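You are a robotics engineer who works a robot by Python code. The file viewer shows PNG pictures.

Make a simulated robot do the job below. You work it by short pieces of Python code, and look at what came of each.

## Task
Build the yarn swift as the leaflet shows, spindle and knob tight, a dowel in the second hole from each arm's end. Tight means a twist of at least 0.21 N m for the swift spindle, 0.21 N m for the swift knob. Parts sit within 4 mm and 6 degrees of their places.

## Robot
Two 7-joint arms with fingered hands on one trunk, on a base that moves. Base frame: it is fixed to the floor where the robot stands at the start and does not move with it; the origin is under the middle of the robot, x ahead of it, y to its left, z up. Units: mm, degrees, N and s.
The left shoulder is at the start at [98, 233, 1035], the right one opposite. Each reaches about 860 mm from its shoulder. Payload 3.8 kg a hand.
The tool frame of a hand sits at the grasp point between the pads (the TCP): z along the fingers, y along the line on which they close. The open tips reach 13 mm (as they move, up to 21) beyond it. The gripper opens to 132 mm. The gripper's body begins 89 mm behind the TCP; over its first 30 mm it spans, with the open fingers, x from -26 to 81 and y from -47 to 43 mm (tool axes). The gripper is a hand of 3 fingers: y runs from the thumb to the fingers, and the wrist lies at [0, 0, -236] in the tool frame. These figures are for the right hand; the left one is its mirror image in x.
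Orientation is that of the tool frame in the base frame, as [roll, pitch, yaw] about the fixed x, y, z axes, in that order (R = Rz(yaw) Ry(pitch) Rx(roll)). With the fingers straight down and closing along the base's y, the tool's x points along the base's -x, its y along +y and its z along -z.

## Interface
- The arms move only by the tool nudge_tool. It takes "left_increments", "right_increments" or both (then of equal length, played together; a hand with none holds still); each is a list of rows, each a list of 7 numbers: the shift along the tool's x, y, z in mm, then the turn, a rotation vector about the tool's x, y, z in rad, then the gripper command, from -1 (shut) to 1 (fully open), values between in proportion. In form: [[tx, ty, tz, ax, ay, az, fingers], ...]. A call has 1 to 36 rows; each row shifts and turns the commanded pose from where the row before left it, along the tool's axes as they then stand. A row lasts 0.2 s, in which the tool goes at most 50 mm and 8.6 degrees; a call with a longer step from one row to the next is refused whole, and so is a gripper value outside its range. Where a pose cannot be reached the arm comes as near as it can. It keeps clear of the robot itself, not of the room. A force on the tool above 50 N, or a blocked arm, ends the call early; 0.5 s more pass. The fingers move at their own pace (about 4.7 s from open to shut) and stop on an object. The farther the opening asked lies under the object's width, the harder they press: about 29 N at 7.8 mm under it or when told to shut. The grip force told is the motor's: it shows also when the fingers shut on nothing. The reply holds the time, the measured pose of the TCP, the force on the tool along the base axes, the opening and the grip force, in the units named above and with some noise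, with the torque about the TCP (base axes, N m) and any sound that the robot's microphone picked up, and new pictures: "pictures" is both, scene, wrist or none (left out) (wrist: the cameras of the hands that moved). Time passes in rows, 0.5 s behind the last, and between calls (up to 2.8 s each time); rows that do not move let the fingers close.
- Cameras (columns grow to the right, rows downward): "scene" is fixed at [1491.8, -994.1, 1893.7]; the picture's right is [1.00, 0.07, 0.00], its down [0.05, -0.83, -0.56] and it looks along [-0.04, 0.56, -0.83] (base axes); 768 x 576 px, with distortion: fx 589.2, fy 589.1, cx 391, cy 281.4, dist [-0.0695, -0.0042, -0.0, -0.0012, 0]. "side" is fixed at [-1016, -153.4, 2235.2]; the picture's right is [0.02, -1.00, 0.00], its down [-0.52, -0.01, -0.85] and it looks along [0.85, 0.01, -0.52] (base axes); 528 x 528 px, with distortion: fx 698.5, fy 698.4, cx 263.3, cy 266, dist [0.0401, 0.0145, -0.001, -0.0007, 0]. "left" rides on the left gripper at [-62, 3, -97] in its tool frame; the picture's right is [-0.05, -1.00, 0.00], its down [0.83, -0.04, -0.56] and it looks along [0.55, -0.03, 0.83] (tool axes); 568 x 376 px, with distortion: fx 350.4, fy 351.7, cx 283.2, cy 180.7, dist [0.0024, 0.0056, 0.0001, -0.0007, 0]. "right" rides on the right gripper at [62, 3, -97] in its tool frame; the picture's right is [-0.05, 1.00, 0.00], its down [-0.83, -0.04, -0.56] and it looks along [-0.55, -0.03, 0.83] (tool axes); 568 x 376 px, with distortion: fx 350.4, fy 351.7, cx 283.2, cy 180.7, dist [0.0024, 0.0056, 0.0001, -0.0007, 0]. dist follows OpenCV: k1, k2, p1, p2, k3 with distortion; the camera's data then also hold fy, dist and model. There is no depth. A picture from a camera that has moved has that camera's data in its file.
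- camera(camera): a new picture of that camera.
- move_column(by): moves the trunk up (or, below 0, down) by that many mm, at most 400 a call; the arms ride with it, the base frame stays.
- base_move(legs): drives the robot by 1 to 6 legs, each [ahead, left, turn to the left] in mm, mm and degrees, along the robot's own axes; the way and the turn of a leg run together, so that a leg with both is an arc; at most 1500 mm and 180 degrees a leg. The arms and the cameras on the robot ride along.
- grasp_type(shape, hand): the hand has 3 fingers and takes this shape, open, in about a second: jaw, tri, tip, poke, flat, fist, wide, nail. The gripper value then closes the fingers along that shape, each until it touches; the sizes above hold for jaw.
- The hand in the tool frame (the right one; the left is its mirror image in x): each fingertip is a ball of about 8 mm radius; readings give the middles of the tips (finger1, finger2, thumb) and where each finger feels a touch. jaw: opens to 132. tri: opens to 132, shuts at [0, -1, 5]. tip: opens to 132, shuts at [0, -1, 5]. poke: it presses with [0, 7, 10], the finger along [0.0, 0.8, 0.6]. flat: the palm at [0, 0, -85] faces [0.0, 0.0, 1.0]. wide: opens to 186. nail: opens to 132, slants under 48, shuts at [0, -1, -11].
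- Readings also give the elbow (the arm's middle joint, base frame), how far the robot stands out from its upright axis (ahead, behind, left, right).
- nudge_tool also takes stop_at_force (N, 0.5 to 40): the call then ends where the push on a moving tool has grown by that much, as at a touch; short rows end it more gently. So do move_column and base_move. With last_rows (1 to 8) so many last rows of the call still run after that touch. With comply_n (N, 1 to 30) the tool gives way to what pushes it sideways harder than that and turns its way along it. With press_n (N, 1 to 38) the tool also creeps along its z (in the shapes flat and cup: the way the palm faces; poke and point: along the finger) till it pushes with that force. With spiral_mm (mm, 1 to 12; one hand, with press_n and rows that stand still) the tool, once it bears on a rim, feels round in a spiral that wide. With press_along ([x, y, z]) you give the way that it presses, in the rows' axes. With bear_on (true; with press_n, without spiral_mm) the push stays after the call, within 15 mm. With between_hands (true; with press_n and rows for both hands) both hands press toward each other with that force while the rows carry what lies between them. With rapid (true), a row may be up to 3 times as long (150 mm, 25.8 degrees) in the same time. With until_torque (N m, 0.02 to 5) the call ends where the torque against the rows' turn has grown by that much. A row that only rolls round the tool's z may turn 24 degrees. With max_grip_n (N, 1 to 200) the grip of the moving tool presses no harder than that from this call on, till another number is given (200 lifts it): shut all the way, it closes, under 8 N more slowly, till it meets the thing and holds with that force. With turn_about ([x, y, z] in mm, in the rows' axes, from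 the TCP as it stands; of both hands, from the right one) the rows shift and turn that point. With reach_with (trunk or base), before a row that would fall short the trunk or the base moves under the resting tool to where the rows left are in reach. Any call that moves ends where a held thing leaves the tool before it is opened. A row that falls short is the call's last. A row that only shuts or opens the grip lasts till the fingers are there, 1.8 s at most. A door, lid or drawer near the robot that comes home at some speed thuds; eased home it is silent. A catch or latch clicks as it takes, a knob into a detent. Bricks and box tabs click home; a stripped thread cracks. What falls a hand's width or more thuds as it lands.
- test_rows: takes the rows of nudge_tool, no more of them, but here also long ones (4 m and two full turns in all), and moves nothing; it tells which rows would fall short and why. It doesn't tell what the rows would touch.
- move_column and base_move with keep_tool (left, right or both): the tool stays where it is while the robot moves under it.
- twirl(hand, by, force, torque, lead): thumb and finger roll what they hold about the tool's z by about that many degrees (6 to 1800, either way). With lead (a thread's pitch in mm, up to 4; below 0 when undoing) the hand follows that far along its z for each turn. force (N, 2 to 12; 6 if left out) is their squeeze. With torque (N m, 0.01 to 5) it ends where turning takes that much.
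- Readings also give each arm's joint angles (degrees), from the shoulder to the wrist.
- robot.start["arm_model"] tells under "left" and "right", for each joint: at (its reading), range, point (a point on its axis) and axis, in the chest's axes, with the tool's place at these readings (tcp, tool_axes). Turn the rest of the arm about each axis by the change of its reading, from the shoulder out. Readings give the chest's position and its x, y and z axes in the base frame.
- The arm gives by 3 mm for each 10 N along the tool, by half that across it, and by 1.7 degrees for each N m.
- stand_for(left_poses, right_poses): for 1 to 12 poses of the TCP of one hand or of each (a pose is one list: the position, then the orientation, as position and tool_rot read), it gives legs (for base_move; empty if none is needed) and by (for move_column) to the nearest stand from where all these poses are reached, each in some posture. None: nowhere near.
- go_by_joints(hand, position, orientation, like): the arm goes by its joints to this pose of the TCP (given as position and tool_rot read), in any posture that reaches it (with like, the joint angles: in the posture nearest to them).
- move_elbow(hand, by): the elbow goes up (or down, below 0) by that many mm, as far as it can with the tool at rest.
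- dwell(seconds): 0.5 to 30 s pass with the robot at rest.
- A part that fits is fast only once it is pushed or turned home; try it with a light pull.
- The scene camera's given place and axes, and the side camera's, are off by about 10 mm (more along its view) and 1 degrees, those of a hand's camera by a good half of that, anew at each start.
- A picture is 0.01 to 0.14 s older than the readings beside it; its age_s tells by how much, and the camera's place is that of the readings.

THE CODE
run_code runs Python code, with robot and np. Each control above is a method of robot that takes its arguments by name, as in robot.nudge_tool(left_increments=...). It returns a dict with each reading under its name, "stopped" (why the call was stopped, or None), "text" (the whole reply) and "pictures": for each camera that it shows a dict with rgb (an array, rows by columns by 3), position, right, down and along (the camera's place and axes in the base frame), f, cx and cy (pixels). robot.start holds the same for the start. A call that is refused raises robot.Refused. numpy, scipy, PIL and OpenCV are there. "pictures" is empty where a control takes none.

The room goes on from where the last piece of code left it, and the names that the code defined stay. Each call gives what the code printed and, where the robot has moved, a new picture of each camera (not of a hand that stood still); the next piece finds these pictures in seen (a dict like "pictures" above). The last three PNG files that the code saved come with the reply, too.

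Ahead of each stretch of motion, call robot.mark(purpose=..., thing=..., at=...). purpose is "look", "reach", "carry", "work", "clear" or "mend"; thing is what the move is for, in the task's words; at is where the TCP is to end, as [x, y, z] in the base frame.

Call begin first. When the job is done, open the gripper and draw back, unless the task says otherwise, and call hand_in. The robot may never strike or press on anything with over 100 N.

Request:
begin()

```text
The code runs in /workdir/runs/start0.
t: 0.0
left_position: [458.2, 218.7, 1056.7]
left_tool_rot: [-180.0, 0.0, 180.0]
left_wrist_force: [0.6, -0.5, 0.0]
left_torque: [0.02, 0.0, -0.01]
left_width: 132.1
left_grip_force: 0.0
left_shape: jaw
left_fingertips: [[-12.1, 74.4, 4.2], [12.4, 74.0, 4.8], [0.5, -74.9, 3.1]]
left_joint angles: [135.1, 75.9, -62.0, 100.1, -63.1, 115.2, -26.9]
left_elbow: [315.7, 440.6, 1157.0]
right_position: [406.8, -164.3, 1024.1]
right_tool_rot: [180.0, 0.0, 179.9]
right_wrist_force: [-0.1, -0.5, -0.4]
right_torque: [-0.03, -0.02, -0.02]
right_width: 131.8
right_grip_force: 0.1
right_shape: jaw
right_fingertips: [[11.6, 74.3, 5.5], [-12.5, 74.3, 4.3], [0.0, -74.6, 3.6]]
right_joint angles: [124.7, 69.2, -47.6, 113.4, 118.4, -115.2, -7.8]
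right_elbow: [346.7, -420.3, 1120.8]
trunk travel left (down, up): [-324.0, 158.0]
robot x, y, heading: [-0.9, 1.7, 0.1]
stands out: [545.0, 284.0, 512.0, 495.0]
chest position: [51.8, -0.7, 1024.1]
chest axes: [[0.8571, 0.0, -0.5152], [0.0, 1.0, 0.0], [0.5152, 0.0, 0.8571]]
at 0 s; pictures: scene, right, left, side
```

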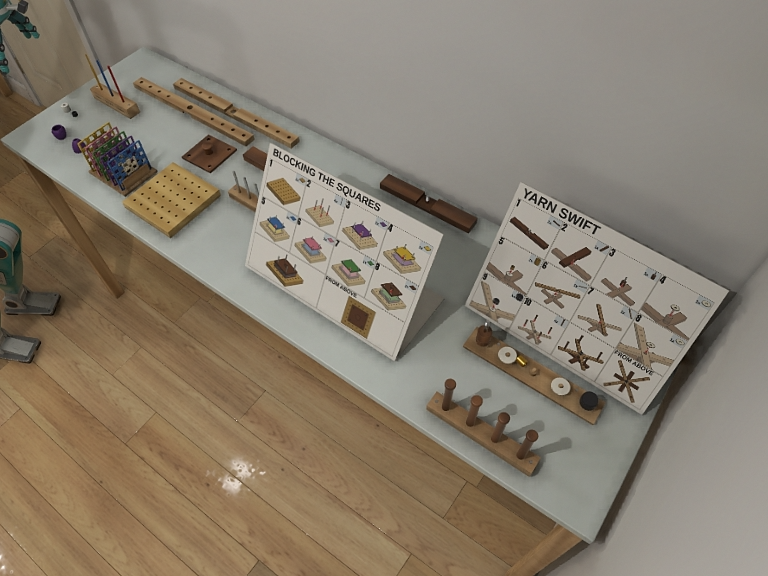

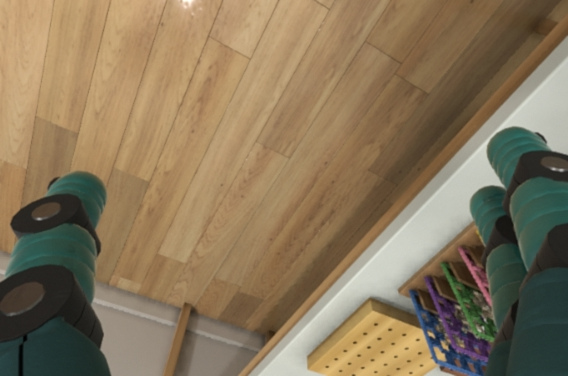

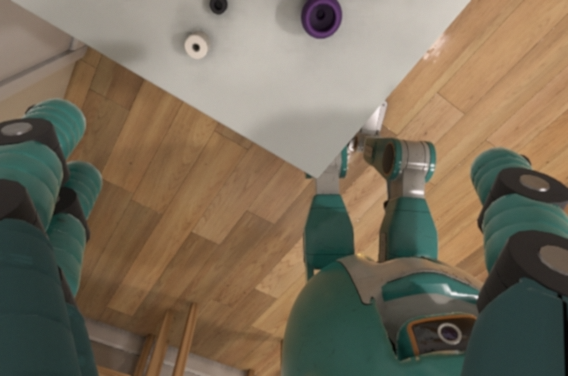

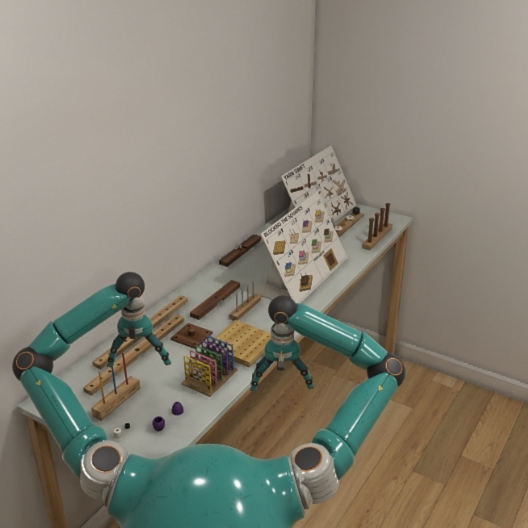

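```python
from PIL import Image
import cv2, json
st=robot.start
print(st.keys())
for k,v in st['pictures'].items():
    print(k,{a:(b if a!='rgb' else b.shape) for a,b in v.items()})
print(st['arm_model'])
def crop(p,box,s,name):
    im=Image.fromarray(p['rgb'] if isinstance(p,dict) else p).crop(box)
    im=im.resize((int(im.width*s),int(im.height*s)),Image.LANCZOS); im.save(name)
sc=st['pictures']['scene']
crop(sc,(455,175,740,425),4.5,'a.png')
crop(sc,(410,300,630,490),5.5,'b.png')
crop(sc,(30,40,310,250),4.5,'c.png')
```

```text
dict_keys(['stopped', 'text', 't', 'left_position', 'left_tool_rot', 'left_wrist_force', 'left_torque', 'left_width', 'left_grip_force', 'left_shape', 'left_fingertips', 'left_joint angles', 'left_elbow', 'right_position', 'right_tool_rot', 'right_wrist_force', 'right_torque', 'right_width', 'right_grip_force', 'right_shape', 'right_fingertips', 'right_joint angles', 'right_elbow', 'trunk travel left (down, up)', 'robot x, y, heading', 'stands out', 'chest position', 'chest axes', 'pictures', 'arm_model'])
scene {'position': array([1491.8, -994.1, 1893.7]), 'right': array([0.9978, 0.0663, 0.    ]), 'down': array([ 0.0549, -0.8265, -0.5603]), 'along': array([-0.0371,  0.559 , -0.8283]), 'f': 589.2, 'cx': 391.0, 'cy': 281.4, 'fy': 589.1, 'dist': array([-0.0695, -0.0042, -0.    , -0.0012,  0.    ]), 'model': 'radial', 'age_s': 0.082, 'rgb': (576, 768, 3)}
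right {'position': array([ 346.4, -162.3, 1121.1]), 'right': array([0.053 , 0.9986, 0.0028]), 'down': array([ 0.8301, -0.0457,  0.5557]), 'along': array([ 0.555 , -0.0271, -0.8314]), 'f': 350.4, 'cx': 283.2, 'cy': 180.7, 'fy': 351.7, 'dist': array([ 0.0024,  0.0056,  0.0001, -0.0007,  0.    ]), 'model': 'radial', 'age_s': 0.05, 'rgb': (376, 568, 3)}
left {'position': array([ 519.5,  219.9, 1154.6]), 'right': array([ 0.0516, -0.9986,  0.0011]), 'down': array([-0.8307, -0.0424,  0.5551]), 'along': array([-0.5542, -0.0296, -0.8318]), 'f': 350.4, 'cx': 283.2, 'cy': 180.7, 'fy': 351.7, 'dist': array([ 0.0024,  0.0056,  0.0001, -0.0007,  0.    ]), 'model': 'radial', 'age_s': 0.03, 'rgb': (376, 568, 3)}
side {'position': array([-1016. ,  -153.4,  2235.2]), 'right': array([ 0.0162, -0.9999,  0.    ]), 'down': array([-0.5193, -0.0084, -0.8545]), 'along': array([ 0.8544,  0.0138, -0.5194]), 'f': 698.5, 'cx': 263.3, 'cy': 266.0, 'fy': 698.4, 'dist': array([ 0.0401,  0.0145, -0.001 , -0.0007,  0.    ]), 'model': 'radial', 'age_s': 0.083, 'rgb': (528, 528, 3)}
{'left': {'at': [135.08, 75.91, -61.96, 100.06, -63.11, 115.16, -26.94], 'range': [[-66.0, 170.0], [-23.0, 147.0], [-147.0, 147.0], [2.0, 144.0], [-164.0, 164.0], [-115.0, 115.0], [-172.0, 172.0]], 'point': [[20.0, 173.9, 0.0], [34.4, 232.6, 33.3], [69.9, 301.1, 91.7], [158.5, 440.3, 248.4], [182.8, 380.5, 324.4], [209.7, 217.3, 441.0], [238.0, 217.3, 393.8]], 'axis': [[0.0, -0.9553, -0.2955], [-0.7081, -0.2087, 0.6745], [-0.3665, -0.7079, -0.6038], [0.9087, -0.1331, -0.3956], [-0.1326, 0.8067, -0.576], [0.764, 0.4534, 0.4591], [-0.5151, 0.0002, 0.8571]], 'slides': [False, False, False, False, False, False, False], 'tcp': [331.4, 217.2, 238.4], 'tool_axes': [[-0.8571, -0.0004, -0.5151], [-0.0002, 1.0, -0.0004], [0.5151, -0.0002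, -0.8571]]}, 'right': {'at': [124.73, 69.17, -47.63, 113.36, 118.38, -115.17, -7.76], 'range': [[-66.0, 170.0], [-23.0, 147.0], [-147.0, 147.0], [2.0, 144.0], [-164.0, 164.0], [-115.0, 115.0], [-172.0, 172.0]], 'point': [[20.0, -173.9, 0.0], [36.8, -233.5, 30.6], [85.7, -296.2, 85.5], [202.7, -422.1, 234.8], [206.7, -346.2, 299.3], [183.7, -164.7, 385.9], [212.0, -164.7, 338.7]], 'axis': [[0.0, -0.9553, 0.2955], [0.5697, -0.2429, -0.7851], [0.5061, -0.649, 0.568], [-0.8573, -0.3065, 0.4137], [-0.114, 0.8966, 0.4279], [0.8492, -0.1356, 0.5103], [0.5151, 0.0003, -0.8571]], 'slides': [False, False, False, False, False, False, False], 'tcp': [305.4, -164.7, 183.3], 'tool_axes': [[-0.8571, 0.0006, -0.5151], [0.0004, 1.0, 0.0005], [0.5151, 0.0003, -0.8571]]}}
at 0 s; pictures: a.png, b.png, c.png
```

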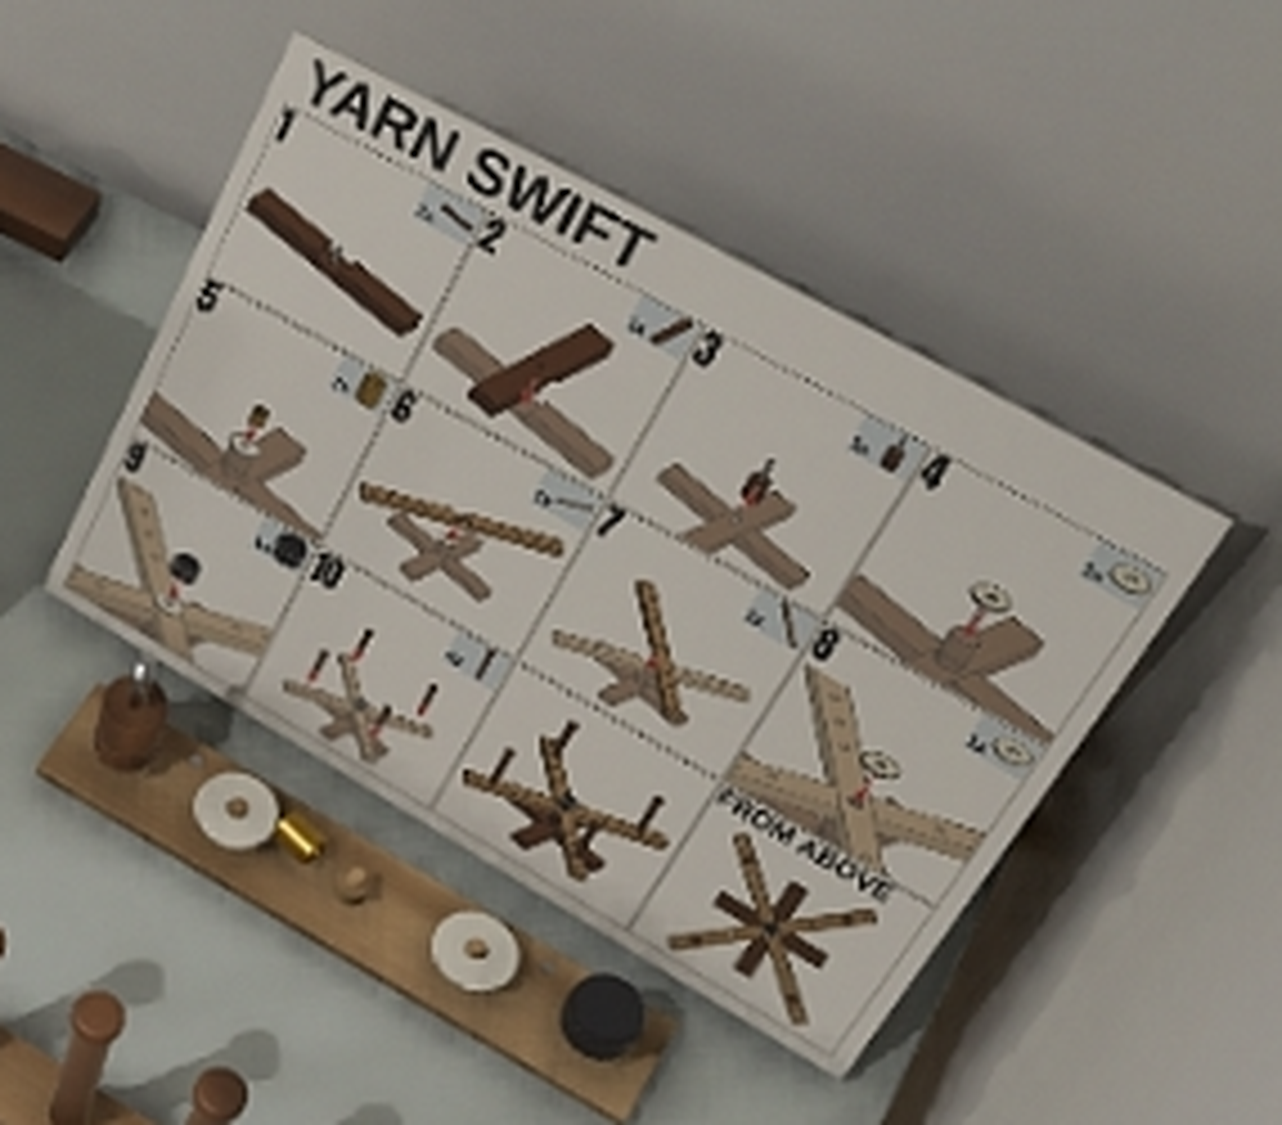

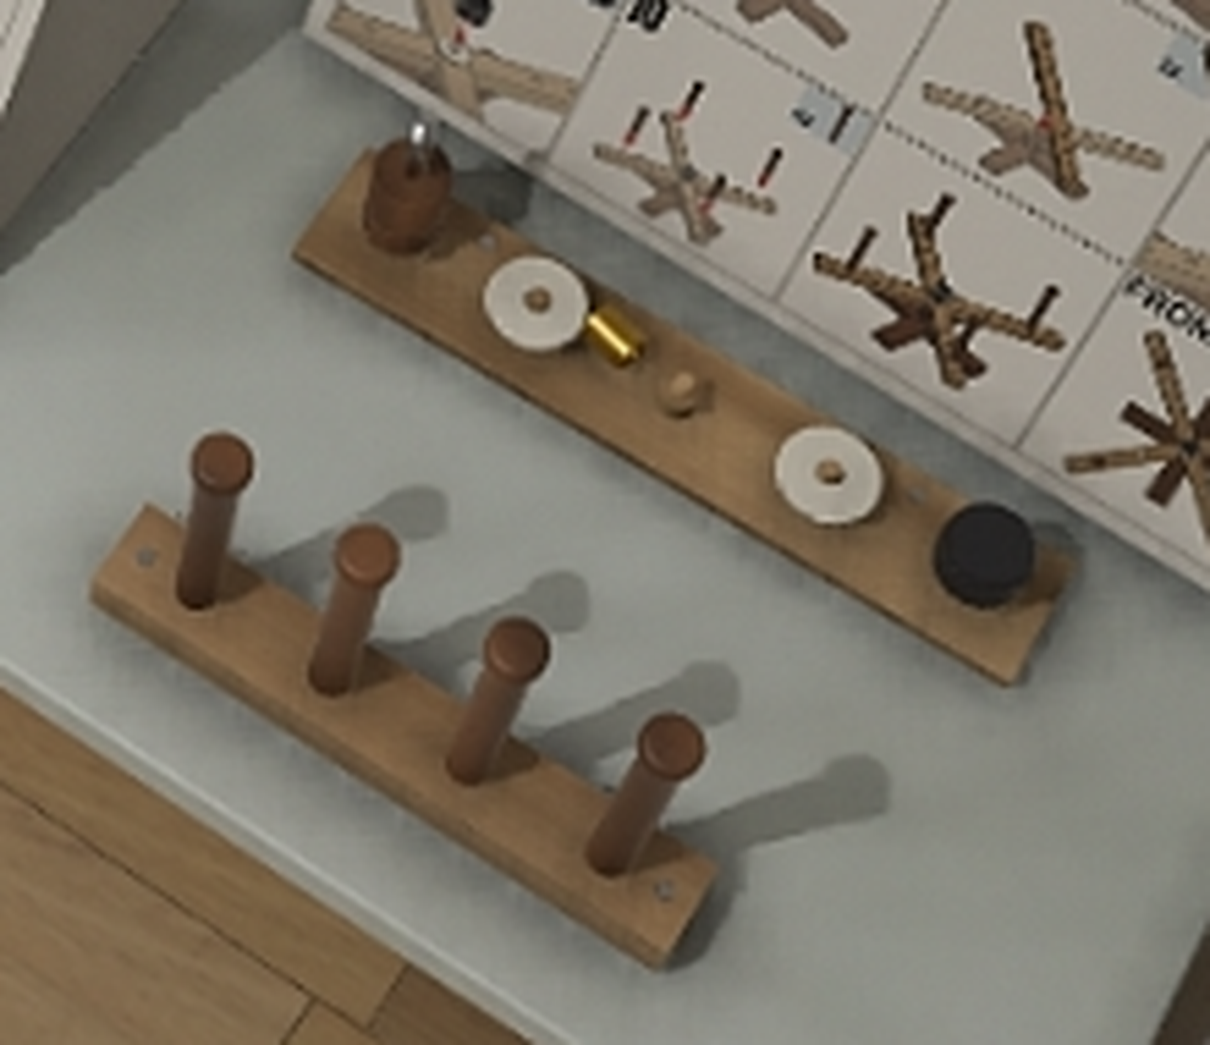

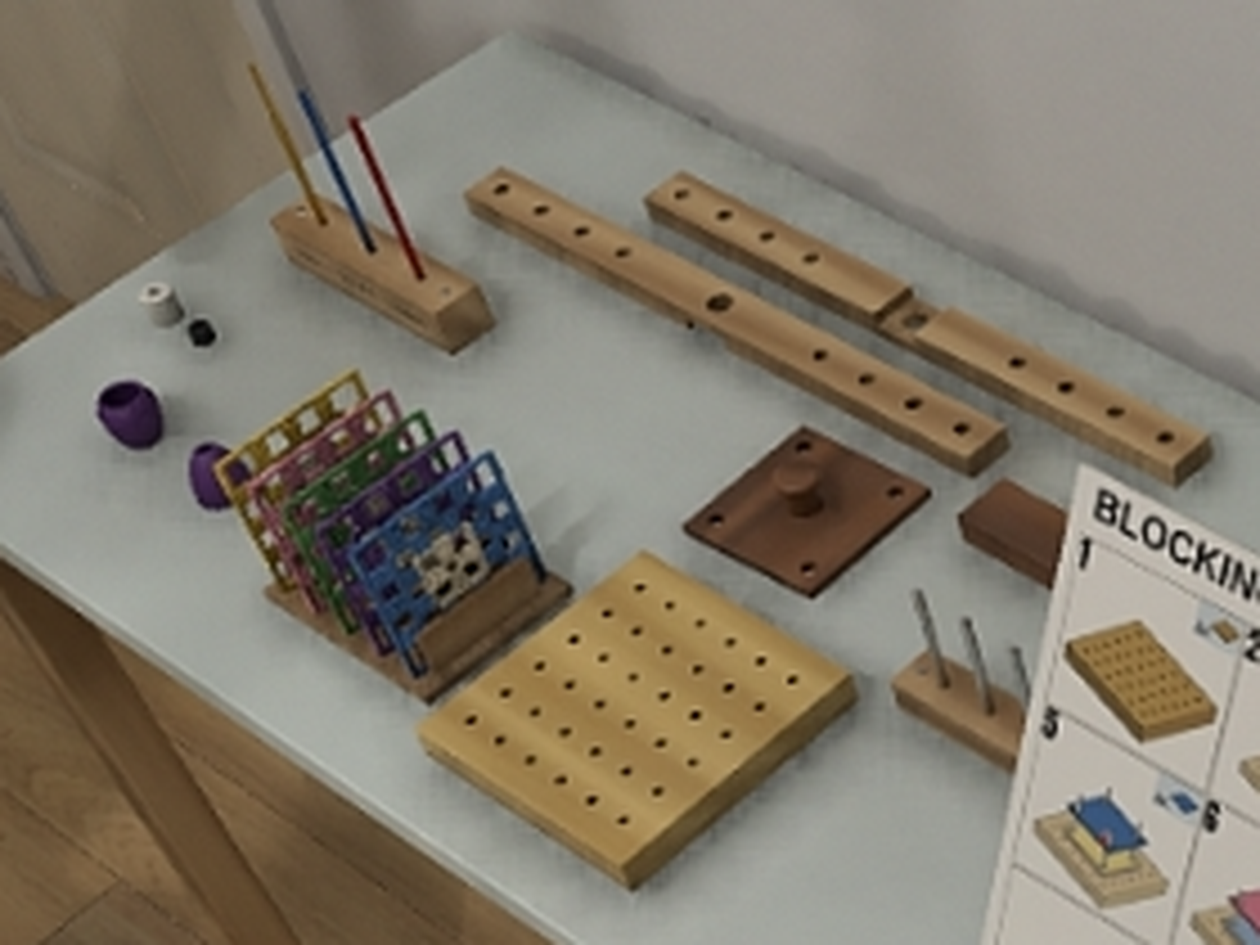

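```python
def avg(cam,n=8):
    ps=[robot.camera(camera=cam) for i in range(n)]
    p=dict(ps[-1]['pictures'][cam]); p['rgb']=np.mean([q['pictures'][cam]['rgb'].astype(float) for q in ps],0).round().astype(np.uint8)
    p['t']=ps[-1].get('t')
    return p
r=robot.camera(camera='scene'); print(r['text'])
sc=avg('scene',6); sd=avg('side',6)
print(sd['t'])
crop(sd,(170,130,430,350),5,'a.png')
crop(sd,(10,260,290,460),4.5,'b.png')
crop(sc,(360,155,500,255),9,'c.png')
```

```text
taken
None
at 0 s; pictures: a.png, b.png, c.png
```

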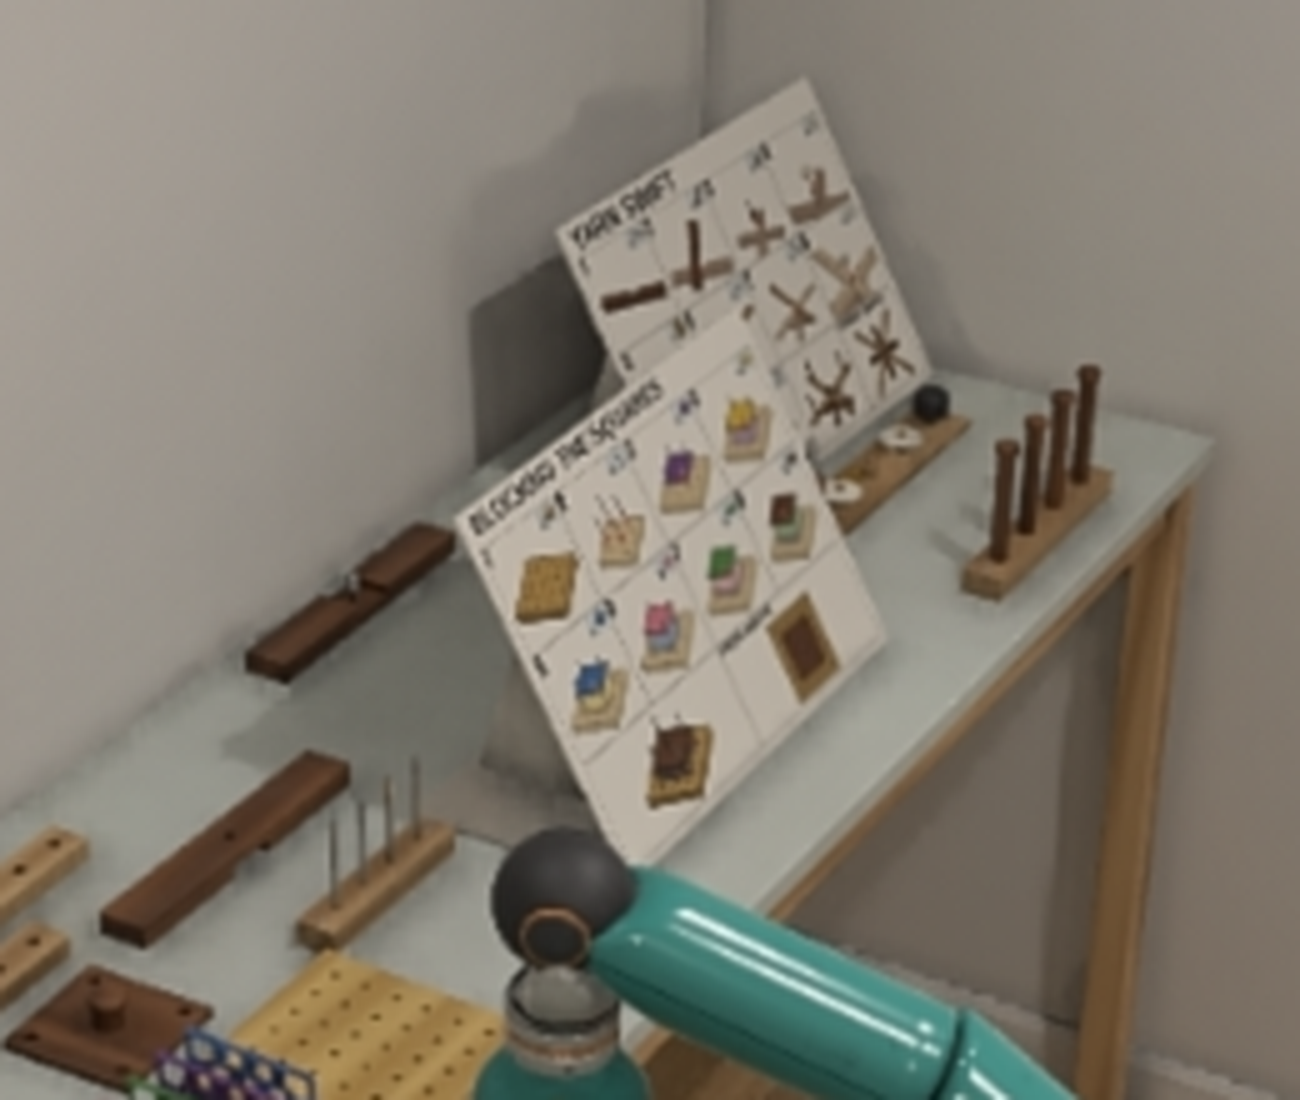

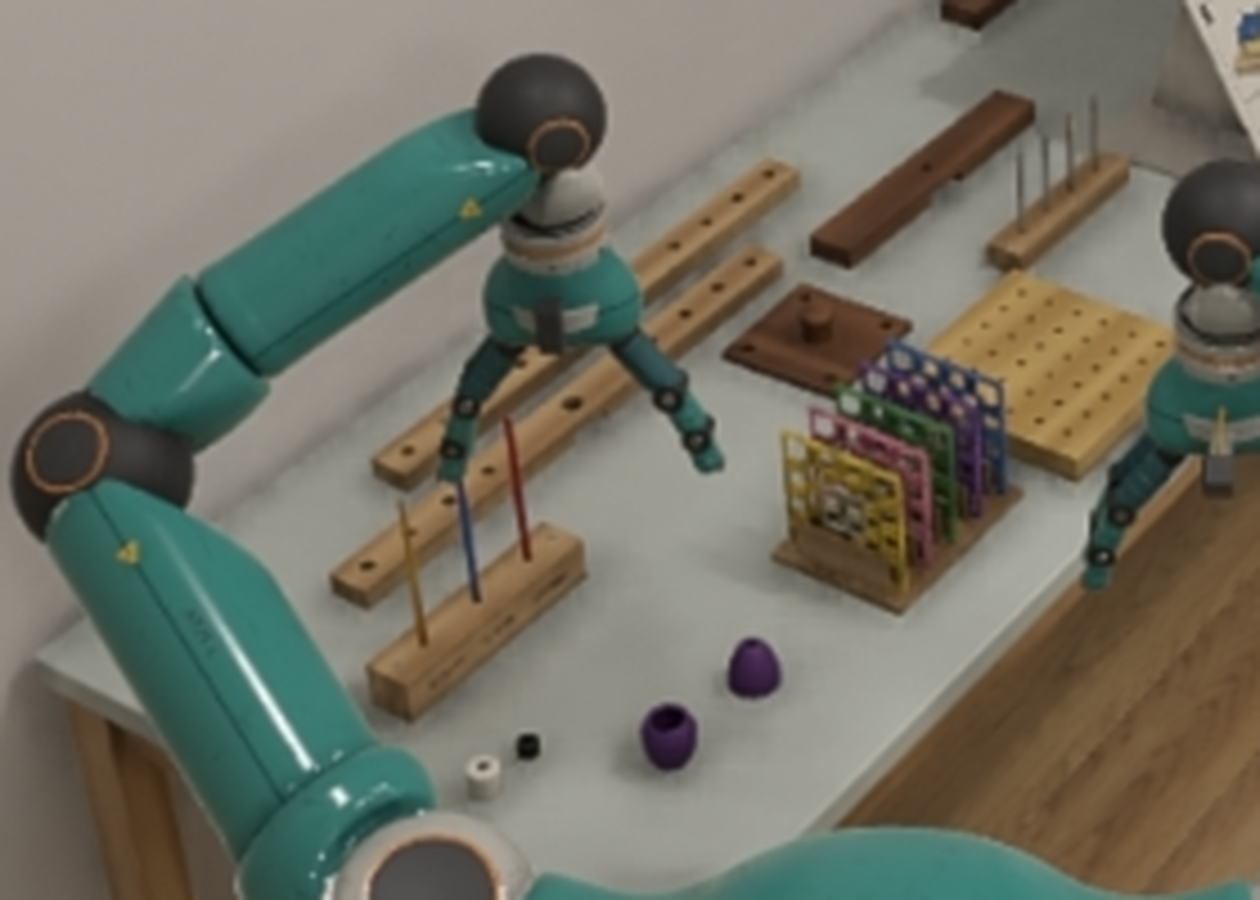

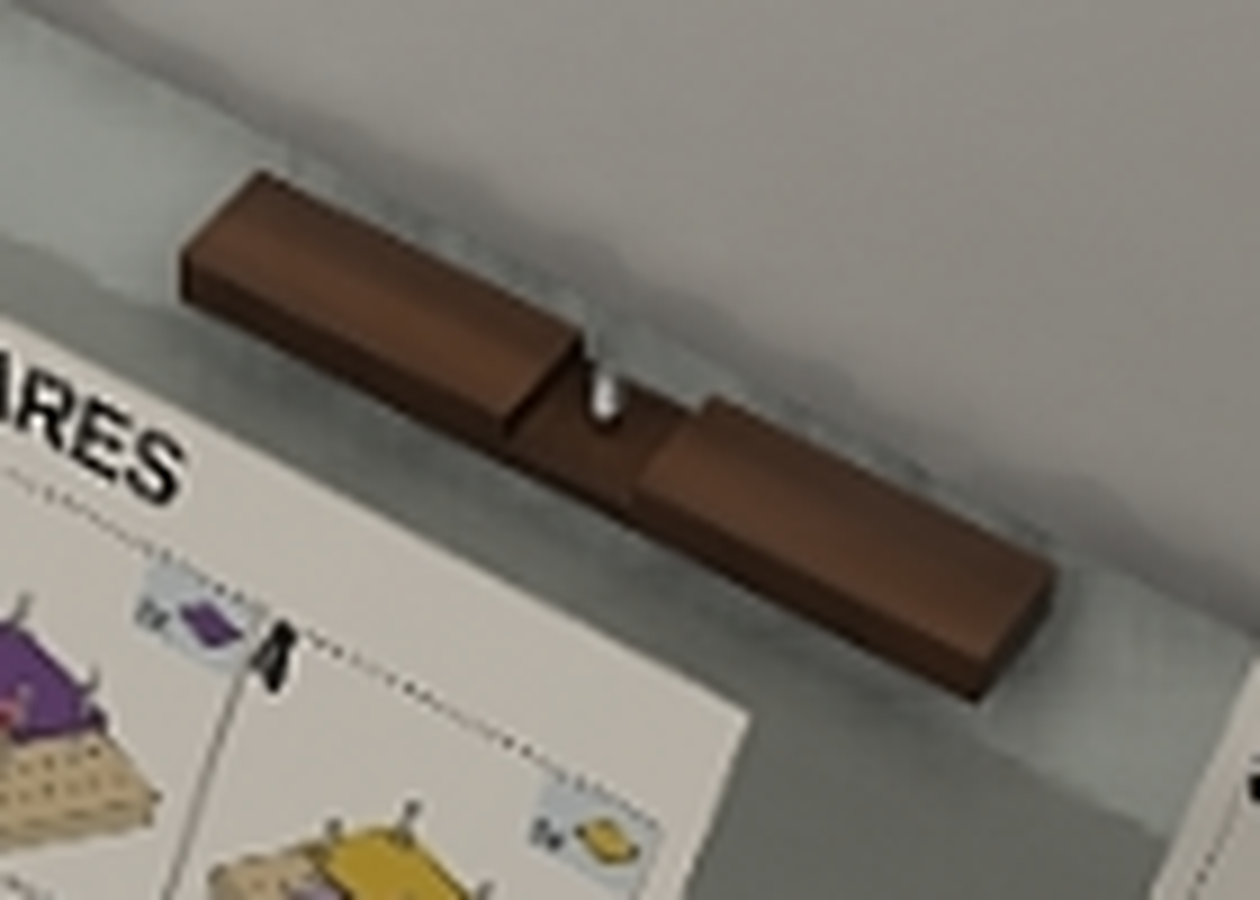

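```python
np.set_printoptions(precision=1,suppress=True,linewidth=160)
from scipy.spatial.transform import Rotation as Rot
from scipy.optimize import least_squares
def Kof(p): return np.array([[p['f'],0,p['cx']],[0,p.get('fy',p['f']),p['cy']],[0,0,1.]])
def Rof(p):
    M=np.array([p['right'],p['down'],p['along']],float); u,s,vt=np.linalg.svd(M); return u@vt
def ray(p,uv):
    n=cv2.undistortPoints(np.array([[uv]],float),Kof(p),np.array(p['dist'],float))[0,0]
    d=Rof(p).T@np.array([n[0],n[1],1.]); return np.array(p['position'],float),d/np.linalg.norm(d)
def proj(p,X):
    X=np.atleast_2d(np.array(X,float)); Xc=(X-np.array(p['position']))@Rof(p).T
    return cv2.projectPoints(Xc,np.zeros(3),np.zeros(3),Kof(p),np.array(p['dist'],float))[0][:,0,:]
def onz(p,uv,z):
    o,d=ray(p,uv); return o+d*(z-o[2])/d[2]
def tri(obs):
    A=np.zeros((3,3));b=np.zeros(3);rs=[]
    for p,uv in obs:
        o,d=ray(p,uv);M=np.eye(3)-np.outer(d,d);A+=M;b+=M@o;rs.append((o,M))
    X=np.linalg.solve(A,b);return X,[round(float(np.linalg.norm(M@(X-o))),1) for o,M in rs]
def un(box,s): return lambda x,y:(box[0]+(x+.5)/s-.5,box[1]+(y+.5)/s-.5)
sA=un((455,175),4.5); sB=un((410,300),5.5); sC=un((30,40),4.5); sD=un((360,155),9)
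dA=un((170,130),5); dB=un((10,260),4.5)
pairs={
'tab_backleft':(sC(512,35),dB(37,660)),
'tab_frontright':((592,541),dA(1215,440)),
'armU_h1':(sC(501,189),dB(368,566)),
'armU_c':(sC(719,302),dB(573,403)),
'armU_h8':(sC(961,428),dB(750,262)),
'armU_h7':(sC(912,403),dB(717,287)),
'armL_h1':(sC(681,194),dB(408,451)),
'armL_h8':(sC(1165,437),dB(768,174)),
'leafY_TL':(sA(296,33),dA(556,230)),
'leafY_TR':(sA(1233,521),dA(806,77)),
'leafY_BR':(sA(842,1077),dA(932,375)),
'leafB_TL':(sC(1080,464),dA(455,517)),
'leafB_TR':(sD(749,712),dA(742,312)),
'leafB_BR':((394,361),dA(886,640)),
'dow1':(sB(222,461),dA(1006,447)),
'dow2':(sB(367,552),dA(1035,421)),
'dow3':(sB(517,648),dA(1062,396)),
'dow4':(sB(671,744),dA(1089,372)),
'wash2':(sB(830,472),dA(901,436)),
'knob':(sB(985,548),dA(932,398)),
'lid':(sC(797,478),dB(817,314)),
'board_FR':(sC(630,868),dB(1077,458)),
'board_BR':(sC(856,680),dB(1170,330)),
'board_BL':(sC(643,552),dB(1020,270)),
'stud':(sD(603,378),dA(351,578)),
'baseL_FL':(sD(183,252),dA(283,668)),
'baseL_BL':(sD(262,172),dA(247,657)),
'baseL_BR':(sD(1056,568),dA(420,523)),
'redtip':(sC(354,118),dB(507,419)),
'white':(sC(156,291),dB(484,766)),
}
for k,(a,b) in pairs.items(): print(k,*tri([(sc,a),(sd,b)]))
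```

```text
tab_backleft [576.5 621.5 767.1] [6.8, 6.8]
tab_frontright [1839.8 -782.6  767.4] [6.6, 6.6]
armU_h1 [645.3 412.4 792.2] [7.5, 7.5]
armU_c [826.  302.4 793.8] [7.9, 7.9]
armU_h8 [1006.5  193.9  793.9] [8.0, 8.0]
armU_h7 [971.6 214.9 794.2] [7.5, 7.5]
armL_h1 [770.  411.7 792.4] [7.3, 7.3]
armL_h8 [1131.7  194.2  793.2] [7.7, 7.7]
leafY_TL [1689.5 -177.3 1042.9] [9.0, 9.0]
leafY_TR [2045.9 -409.2 1040.2] [10.3, 10.3]
leafY_BR [1965.3 -536.   772.4] [8.8, 8.8]
leafB_TL [1177.9 -102.5 1046.1] [8.3, 8.3]
leafB_TR [1537.4 -322.1 1042.1] [12.7, 12.7]
leafB_BR [1459.  -449.8  778.8] [7.3, 7.3]
dow1 [1566.6 -549.9  902. ] [7.9, 7.9]
dow2 [1614.2 -579.4  902.1] [8.0, 8.0]
dow3 [1662.3 -608.6  901.1] [7.6, 7.6]
dow4 [1710.2 -637.7  900.5] [7.8, 7.8]
wash2 [1799.2 -491.1  792.6] [8.2, 8.2]
knob [1849.6 -523.3  805.4] [7.7, 7.7]
lid [922.9 132.2 805.8] [8.6, 8.6]
board_FR [856.6 -77.1 711.6] [3.8, 3.8]
board_BR [982.6 -91.  797. ] [68.7, 68.7]
board_BL [890.7 -18.4 879.4] [18.3, 18.3]
stud [1511.6   -9.7  805.1] [7.3, 7.3]
baseL_FL [1391.5   41.   790.8] [8.9, 8.9]
baseL_BL [1411.2   72.2  790.4] [10.3, 10.3]
baseL_BR [1635.2  -61.7  792.2] [10.0, 10.0]
redtip [636.5 301.  928.8] [7.7, 7.7]
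white [450.4 294.5 797.5] [8.4, 8.4]
at 0 s; pictures: none, as the robot has not moved
```

```python
ZT=768
for nm,uv in dict(FL=(1,140),BL=sC(512,35),FR=(592,541),e1=sC(600,943),e2=sB(0,665),e3=sB(570,1040)).items(): print(nm,onz(sc,uv,ZT))
TH=np.radians(-31.3)
U=np.array([np.cos(TH),np.sin(TH),0]);V=np.array([-np.sin(TH),np.cos(TH),0]);Z=np.array([0,0,1.])
O=onz(sc,(1,140),ZT)*[1,1,0]
def W(u,v,z): return O+u*U+v*V+z*Z
def T(X): X=np.array(X,float)-O; return np.array([X@U,X@V,X@Z])
for k,(a,b) in pairs.items(): print(k,T(tri([(sc,a),(sd,b)])[0]))
print('robot',T([0,0,0]))
def ortho(p,u0,u1,v0,v1,z,s,name=None,grid=100):
    us=np.arange(u0,u1,1/s);vs=np.arange(v1,v0,-1/s)
    uu,vv=np.meshgrid(us,vs);X=O+uu.reshape(-1,1)*U+vv.reshape(-1,1)*V+z*Z
    Xc=(X-np.array(p['position']))@Rof(p).T
    x=Xc[:,0]/Xc[:,2];y=Xc[:,1]/Xc[:,2];k1,k2,p1,p2,k3=p['dist'];r2=x*x+y*y
    g=1+k1*r2+k2*r2*r2
    xd=x*g+2*p1*x*y+p2*(r2+2*x*x);yd=y*g+p1*(r2+2*y*y)+2*p2*x*y
    mx=(xd*p['f']+p['cx']);my=(yd*p['fy']+p['cy']);bad=(Xc[:,2]<=0)|(r2>2);mx[bad]=-9
    im=cv2.remap(np.ascontiguousarray(p['rgb']),mx.reshape(uu.shape).astype(np.float32),my.reshape(uu.shape).astype(np.float32),cv2.INTER_CUBIC)
    if grid:
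        ov=im.copy()
        for u in range(int(np.ceil(u0/grid))*grid,int(u1),grid):
            x=int(round((u-u0)*s));cv2.line(ov,(x,0),(x,im.shape[0]),(0,255,255),1)
        for v in range(int(np.ceil(v0/grid))*grid,int(v1),grid):
            y=int(round((v1-v)*s));cv2.line(ov,(0,y),(im.shape[1],y),(0,255,255),1)
        im=cv2.addWeighted(im,.7,ov,.3,0)
        for u in range(int(np.ceil(u0/grid))*grid,int(u1),grid): cv2.putText(im,str(u),(int((u-u0)*s)+2,12),0,.4,(255,255,0),1)
        for v in range(int(np.ceil(v0/grid))*grid,int(v1),grid): cv2.putText(im,str(v),(2,int((v1-v)*s)-2),0,.4,(255,255,0),1)
    if name: Image.fromarray(im).save(name)
    return im
ortho(sc,-50,1900,-100,600,ZT,.8,'a.png');ortho(sd,-50,1900,-100,600,ZT,.8,'b.png')
```

```text
FL [289.3 181.8 768. ]
BL [575.6 631.4 768. ]
FR [1842.5 -776.4  768. ]
e1 [ 884.6 -176.9  768. ]
e2 [1500.7 -566.4  768. ]
e3 [1702.3 -689.1  768. ]
tab_backleft [ 16.9 524.9 767.1]
tab_frontright [1825.8  -18.6  767.4]
armU_h1 [184.3 382.  792.2]
armU_c [396.  381.8 793.8]
armU_h8 [606.5 382.9 793.9]
armU_h7 [565.8 382.7 794.2]
armL_h1 [291.2 446.1 792.4]
armL_h8 [713.3 448.1 793.2]
leafY_TL [1382.9  420.5 1042.9]
leafY_TR [1807.9  407.6 1040.2]
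leafY_BR [1805.   257.4  772.4]
leafB_TL [ 907.   218.7 1046.1]
leafB_TR [1328.2  217.8 1042.1]
leafB_BR [1327.6   68.   778.8]
dow1 [1471.5   38.3  902. ]
dow2 [1527.5   37.9  902.1]
dow3 [1583.8   37.9  901.1]
dow4 [1639.9   37.9  900.5]
wash2 [1639.7  209.4  792.6]
knob [1699.5  208.1  805.4]
lid [567.1 286.8 805.8]
board_FR [619.2  73.4 711.6]
board_BR [734.1 127.1 797. ]
board_BL [617.9 141.4 879.4]
stud [1143.9  471.3  805.1]
baseL_FL [1014.9  452.2  790.8]
baseL_BL [1015.5  489.2  790.4]
baseL_BR [1276.5  491.1  792.2]
redtip [234.7 282.2 928.8]
white [ 79.  180.  797.5]
robot [-152.8 -305.7    0. ]
at 0 s; pictures: a.png, b.png
```

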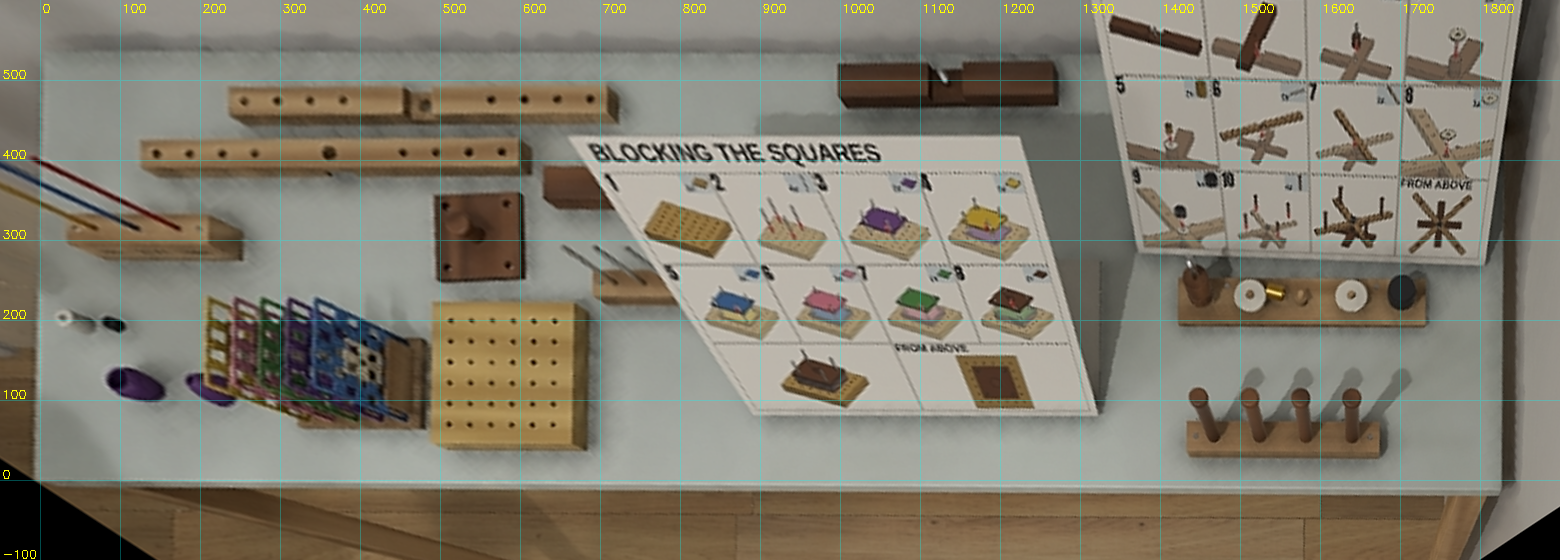

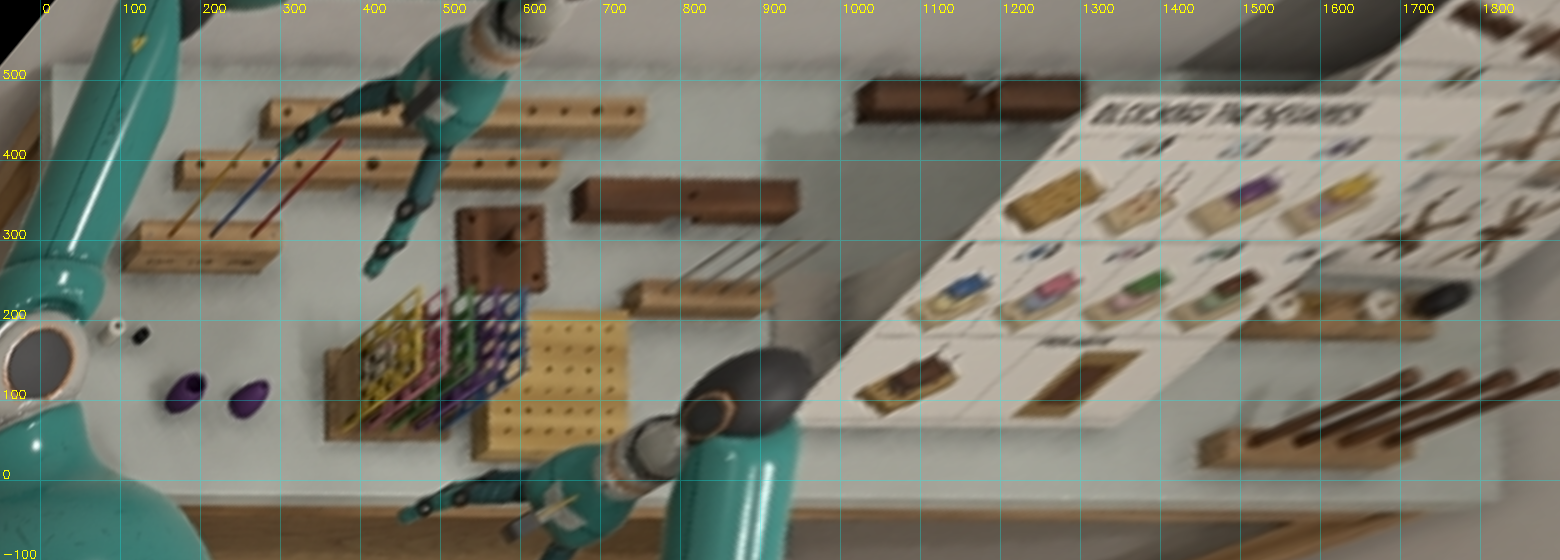

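```python
import time
src=np.float32([sA(296,33),sA(1233,521),sA(842,1077),sA(47,585)])
Hh=cv2.getPerspectiveTransform(src,np.float32([[0,0],[1400,0],[1400,1050],[0,1050]]))
Image.fromarray(cv2.warpPerspective(sc['rgb'],Hh,(1400,1050),flags=cv2.INTER_LANCZOS4)).save('a.png')
crop(sd,(0,0,528,528),2.5,'b.png'); crop(sc,(0,0,768,576),2,'c.png')
```

```text
at 0 s; pictures: a.png, b.png, c.png
```

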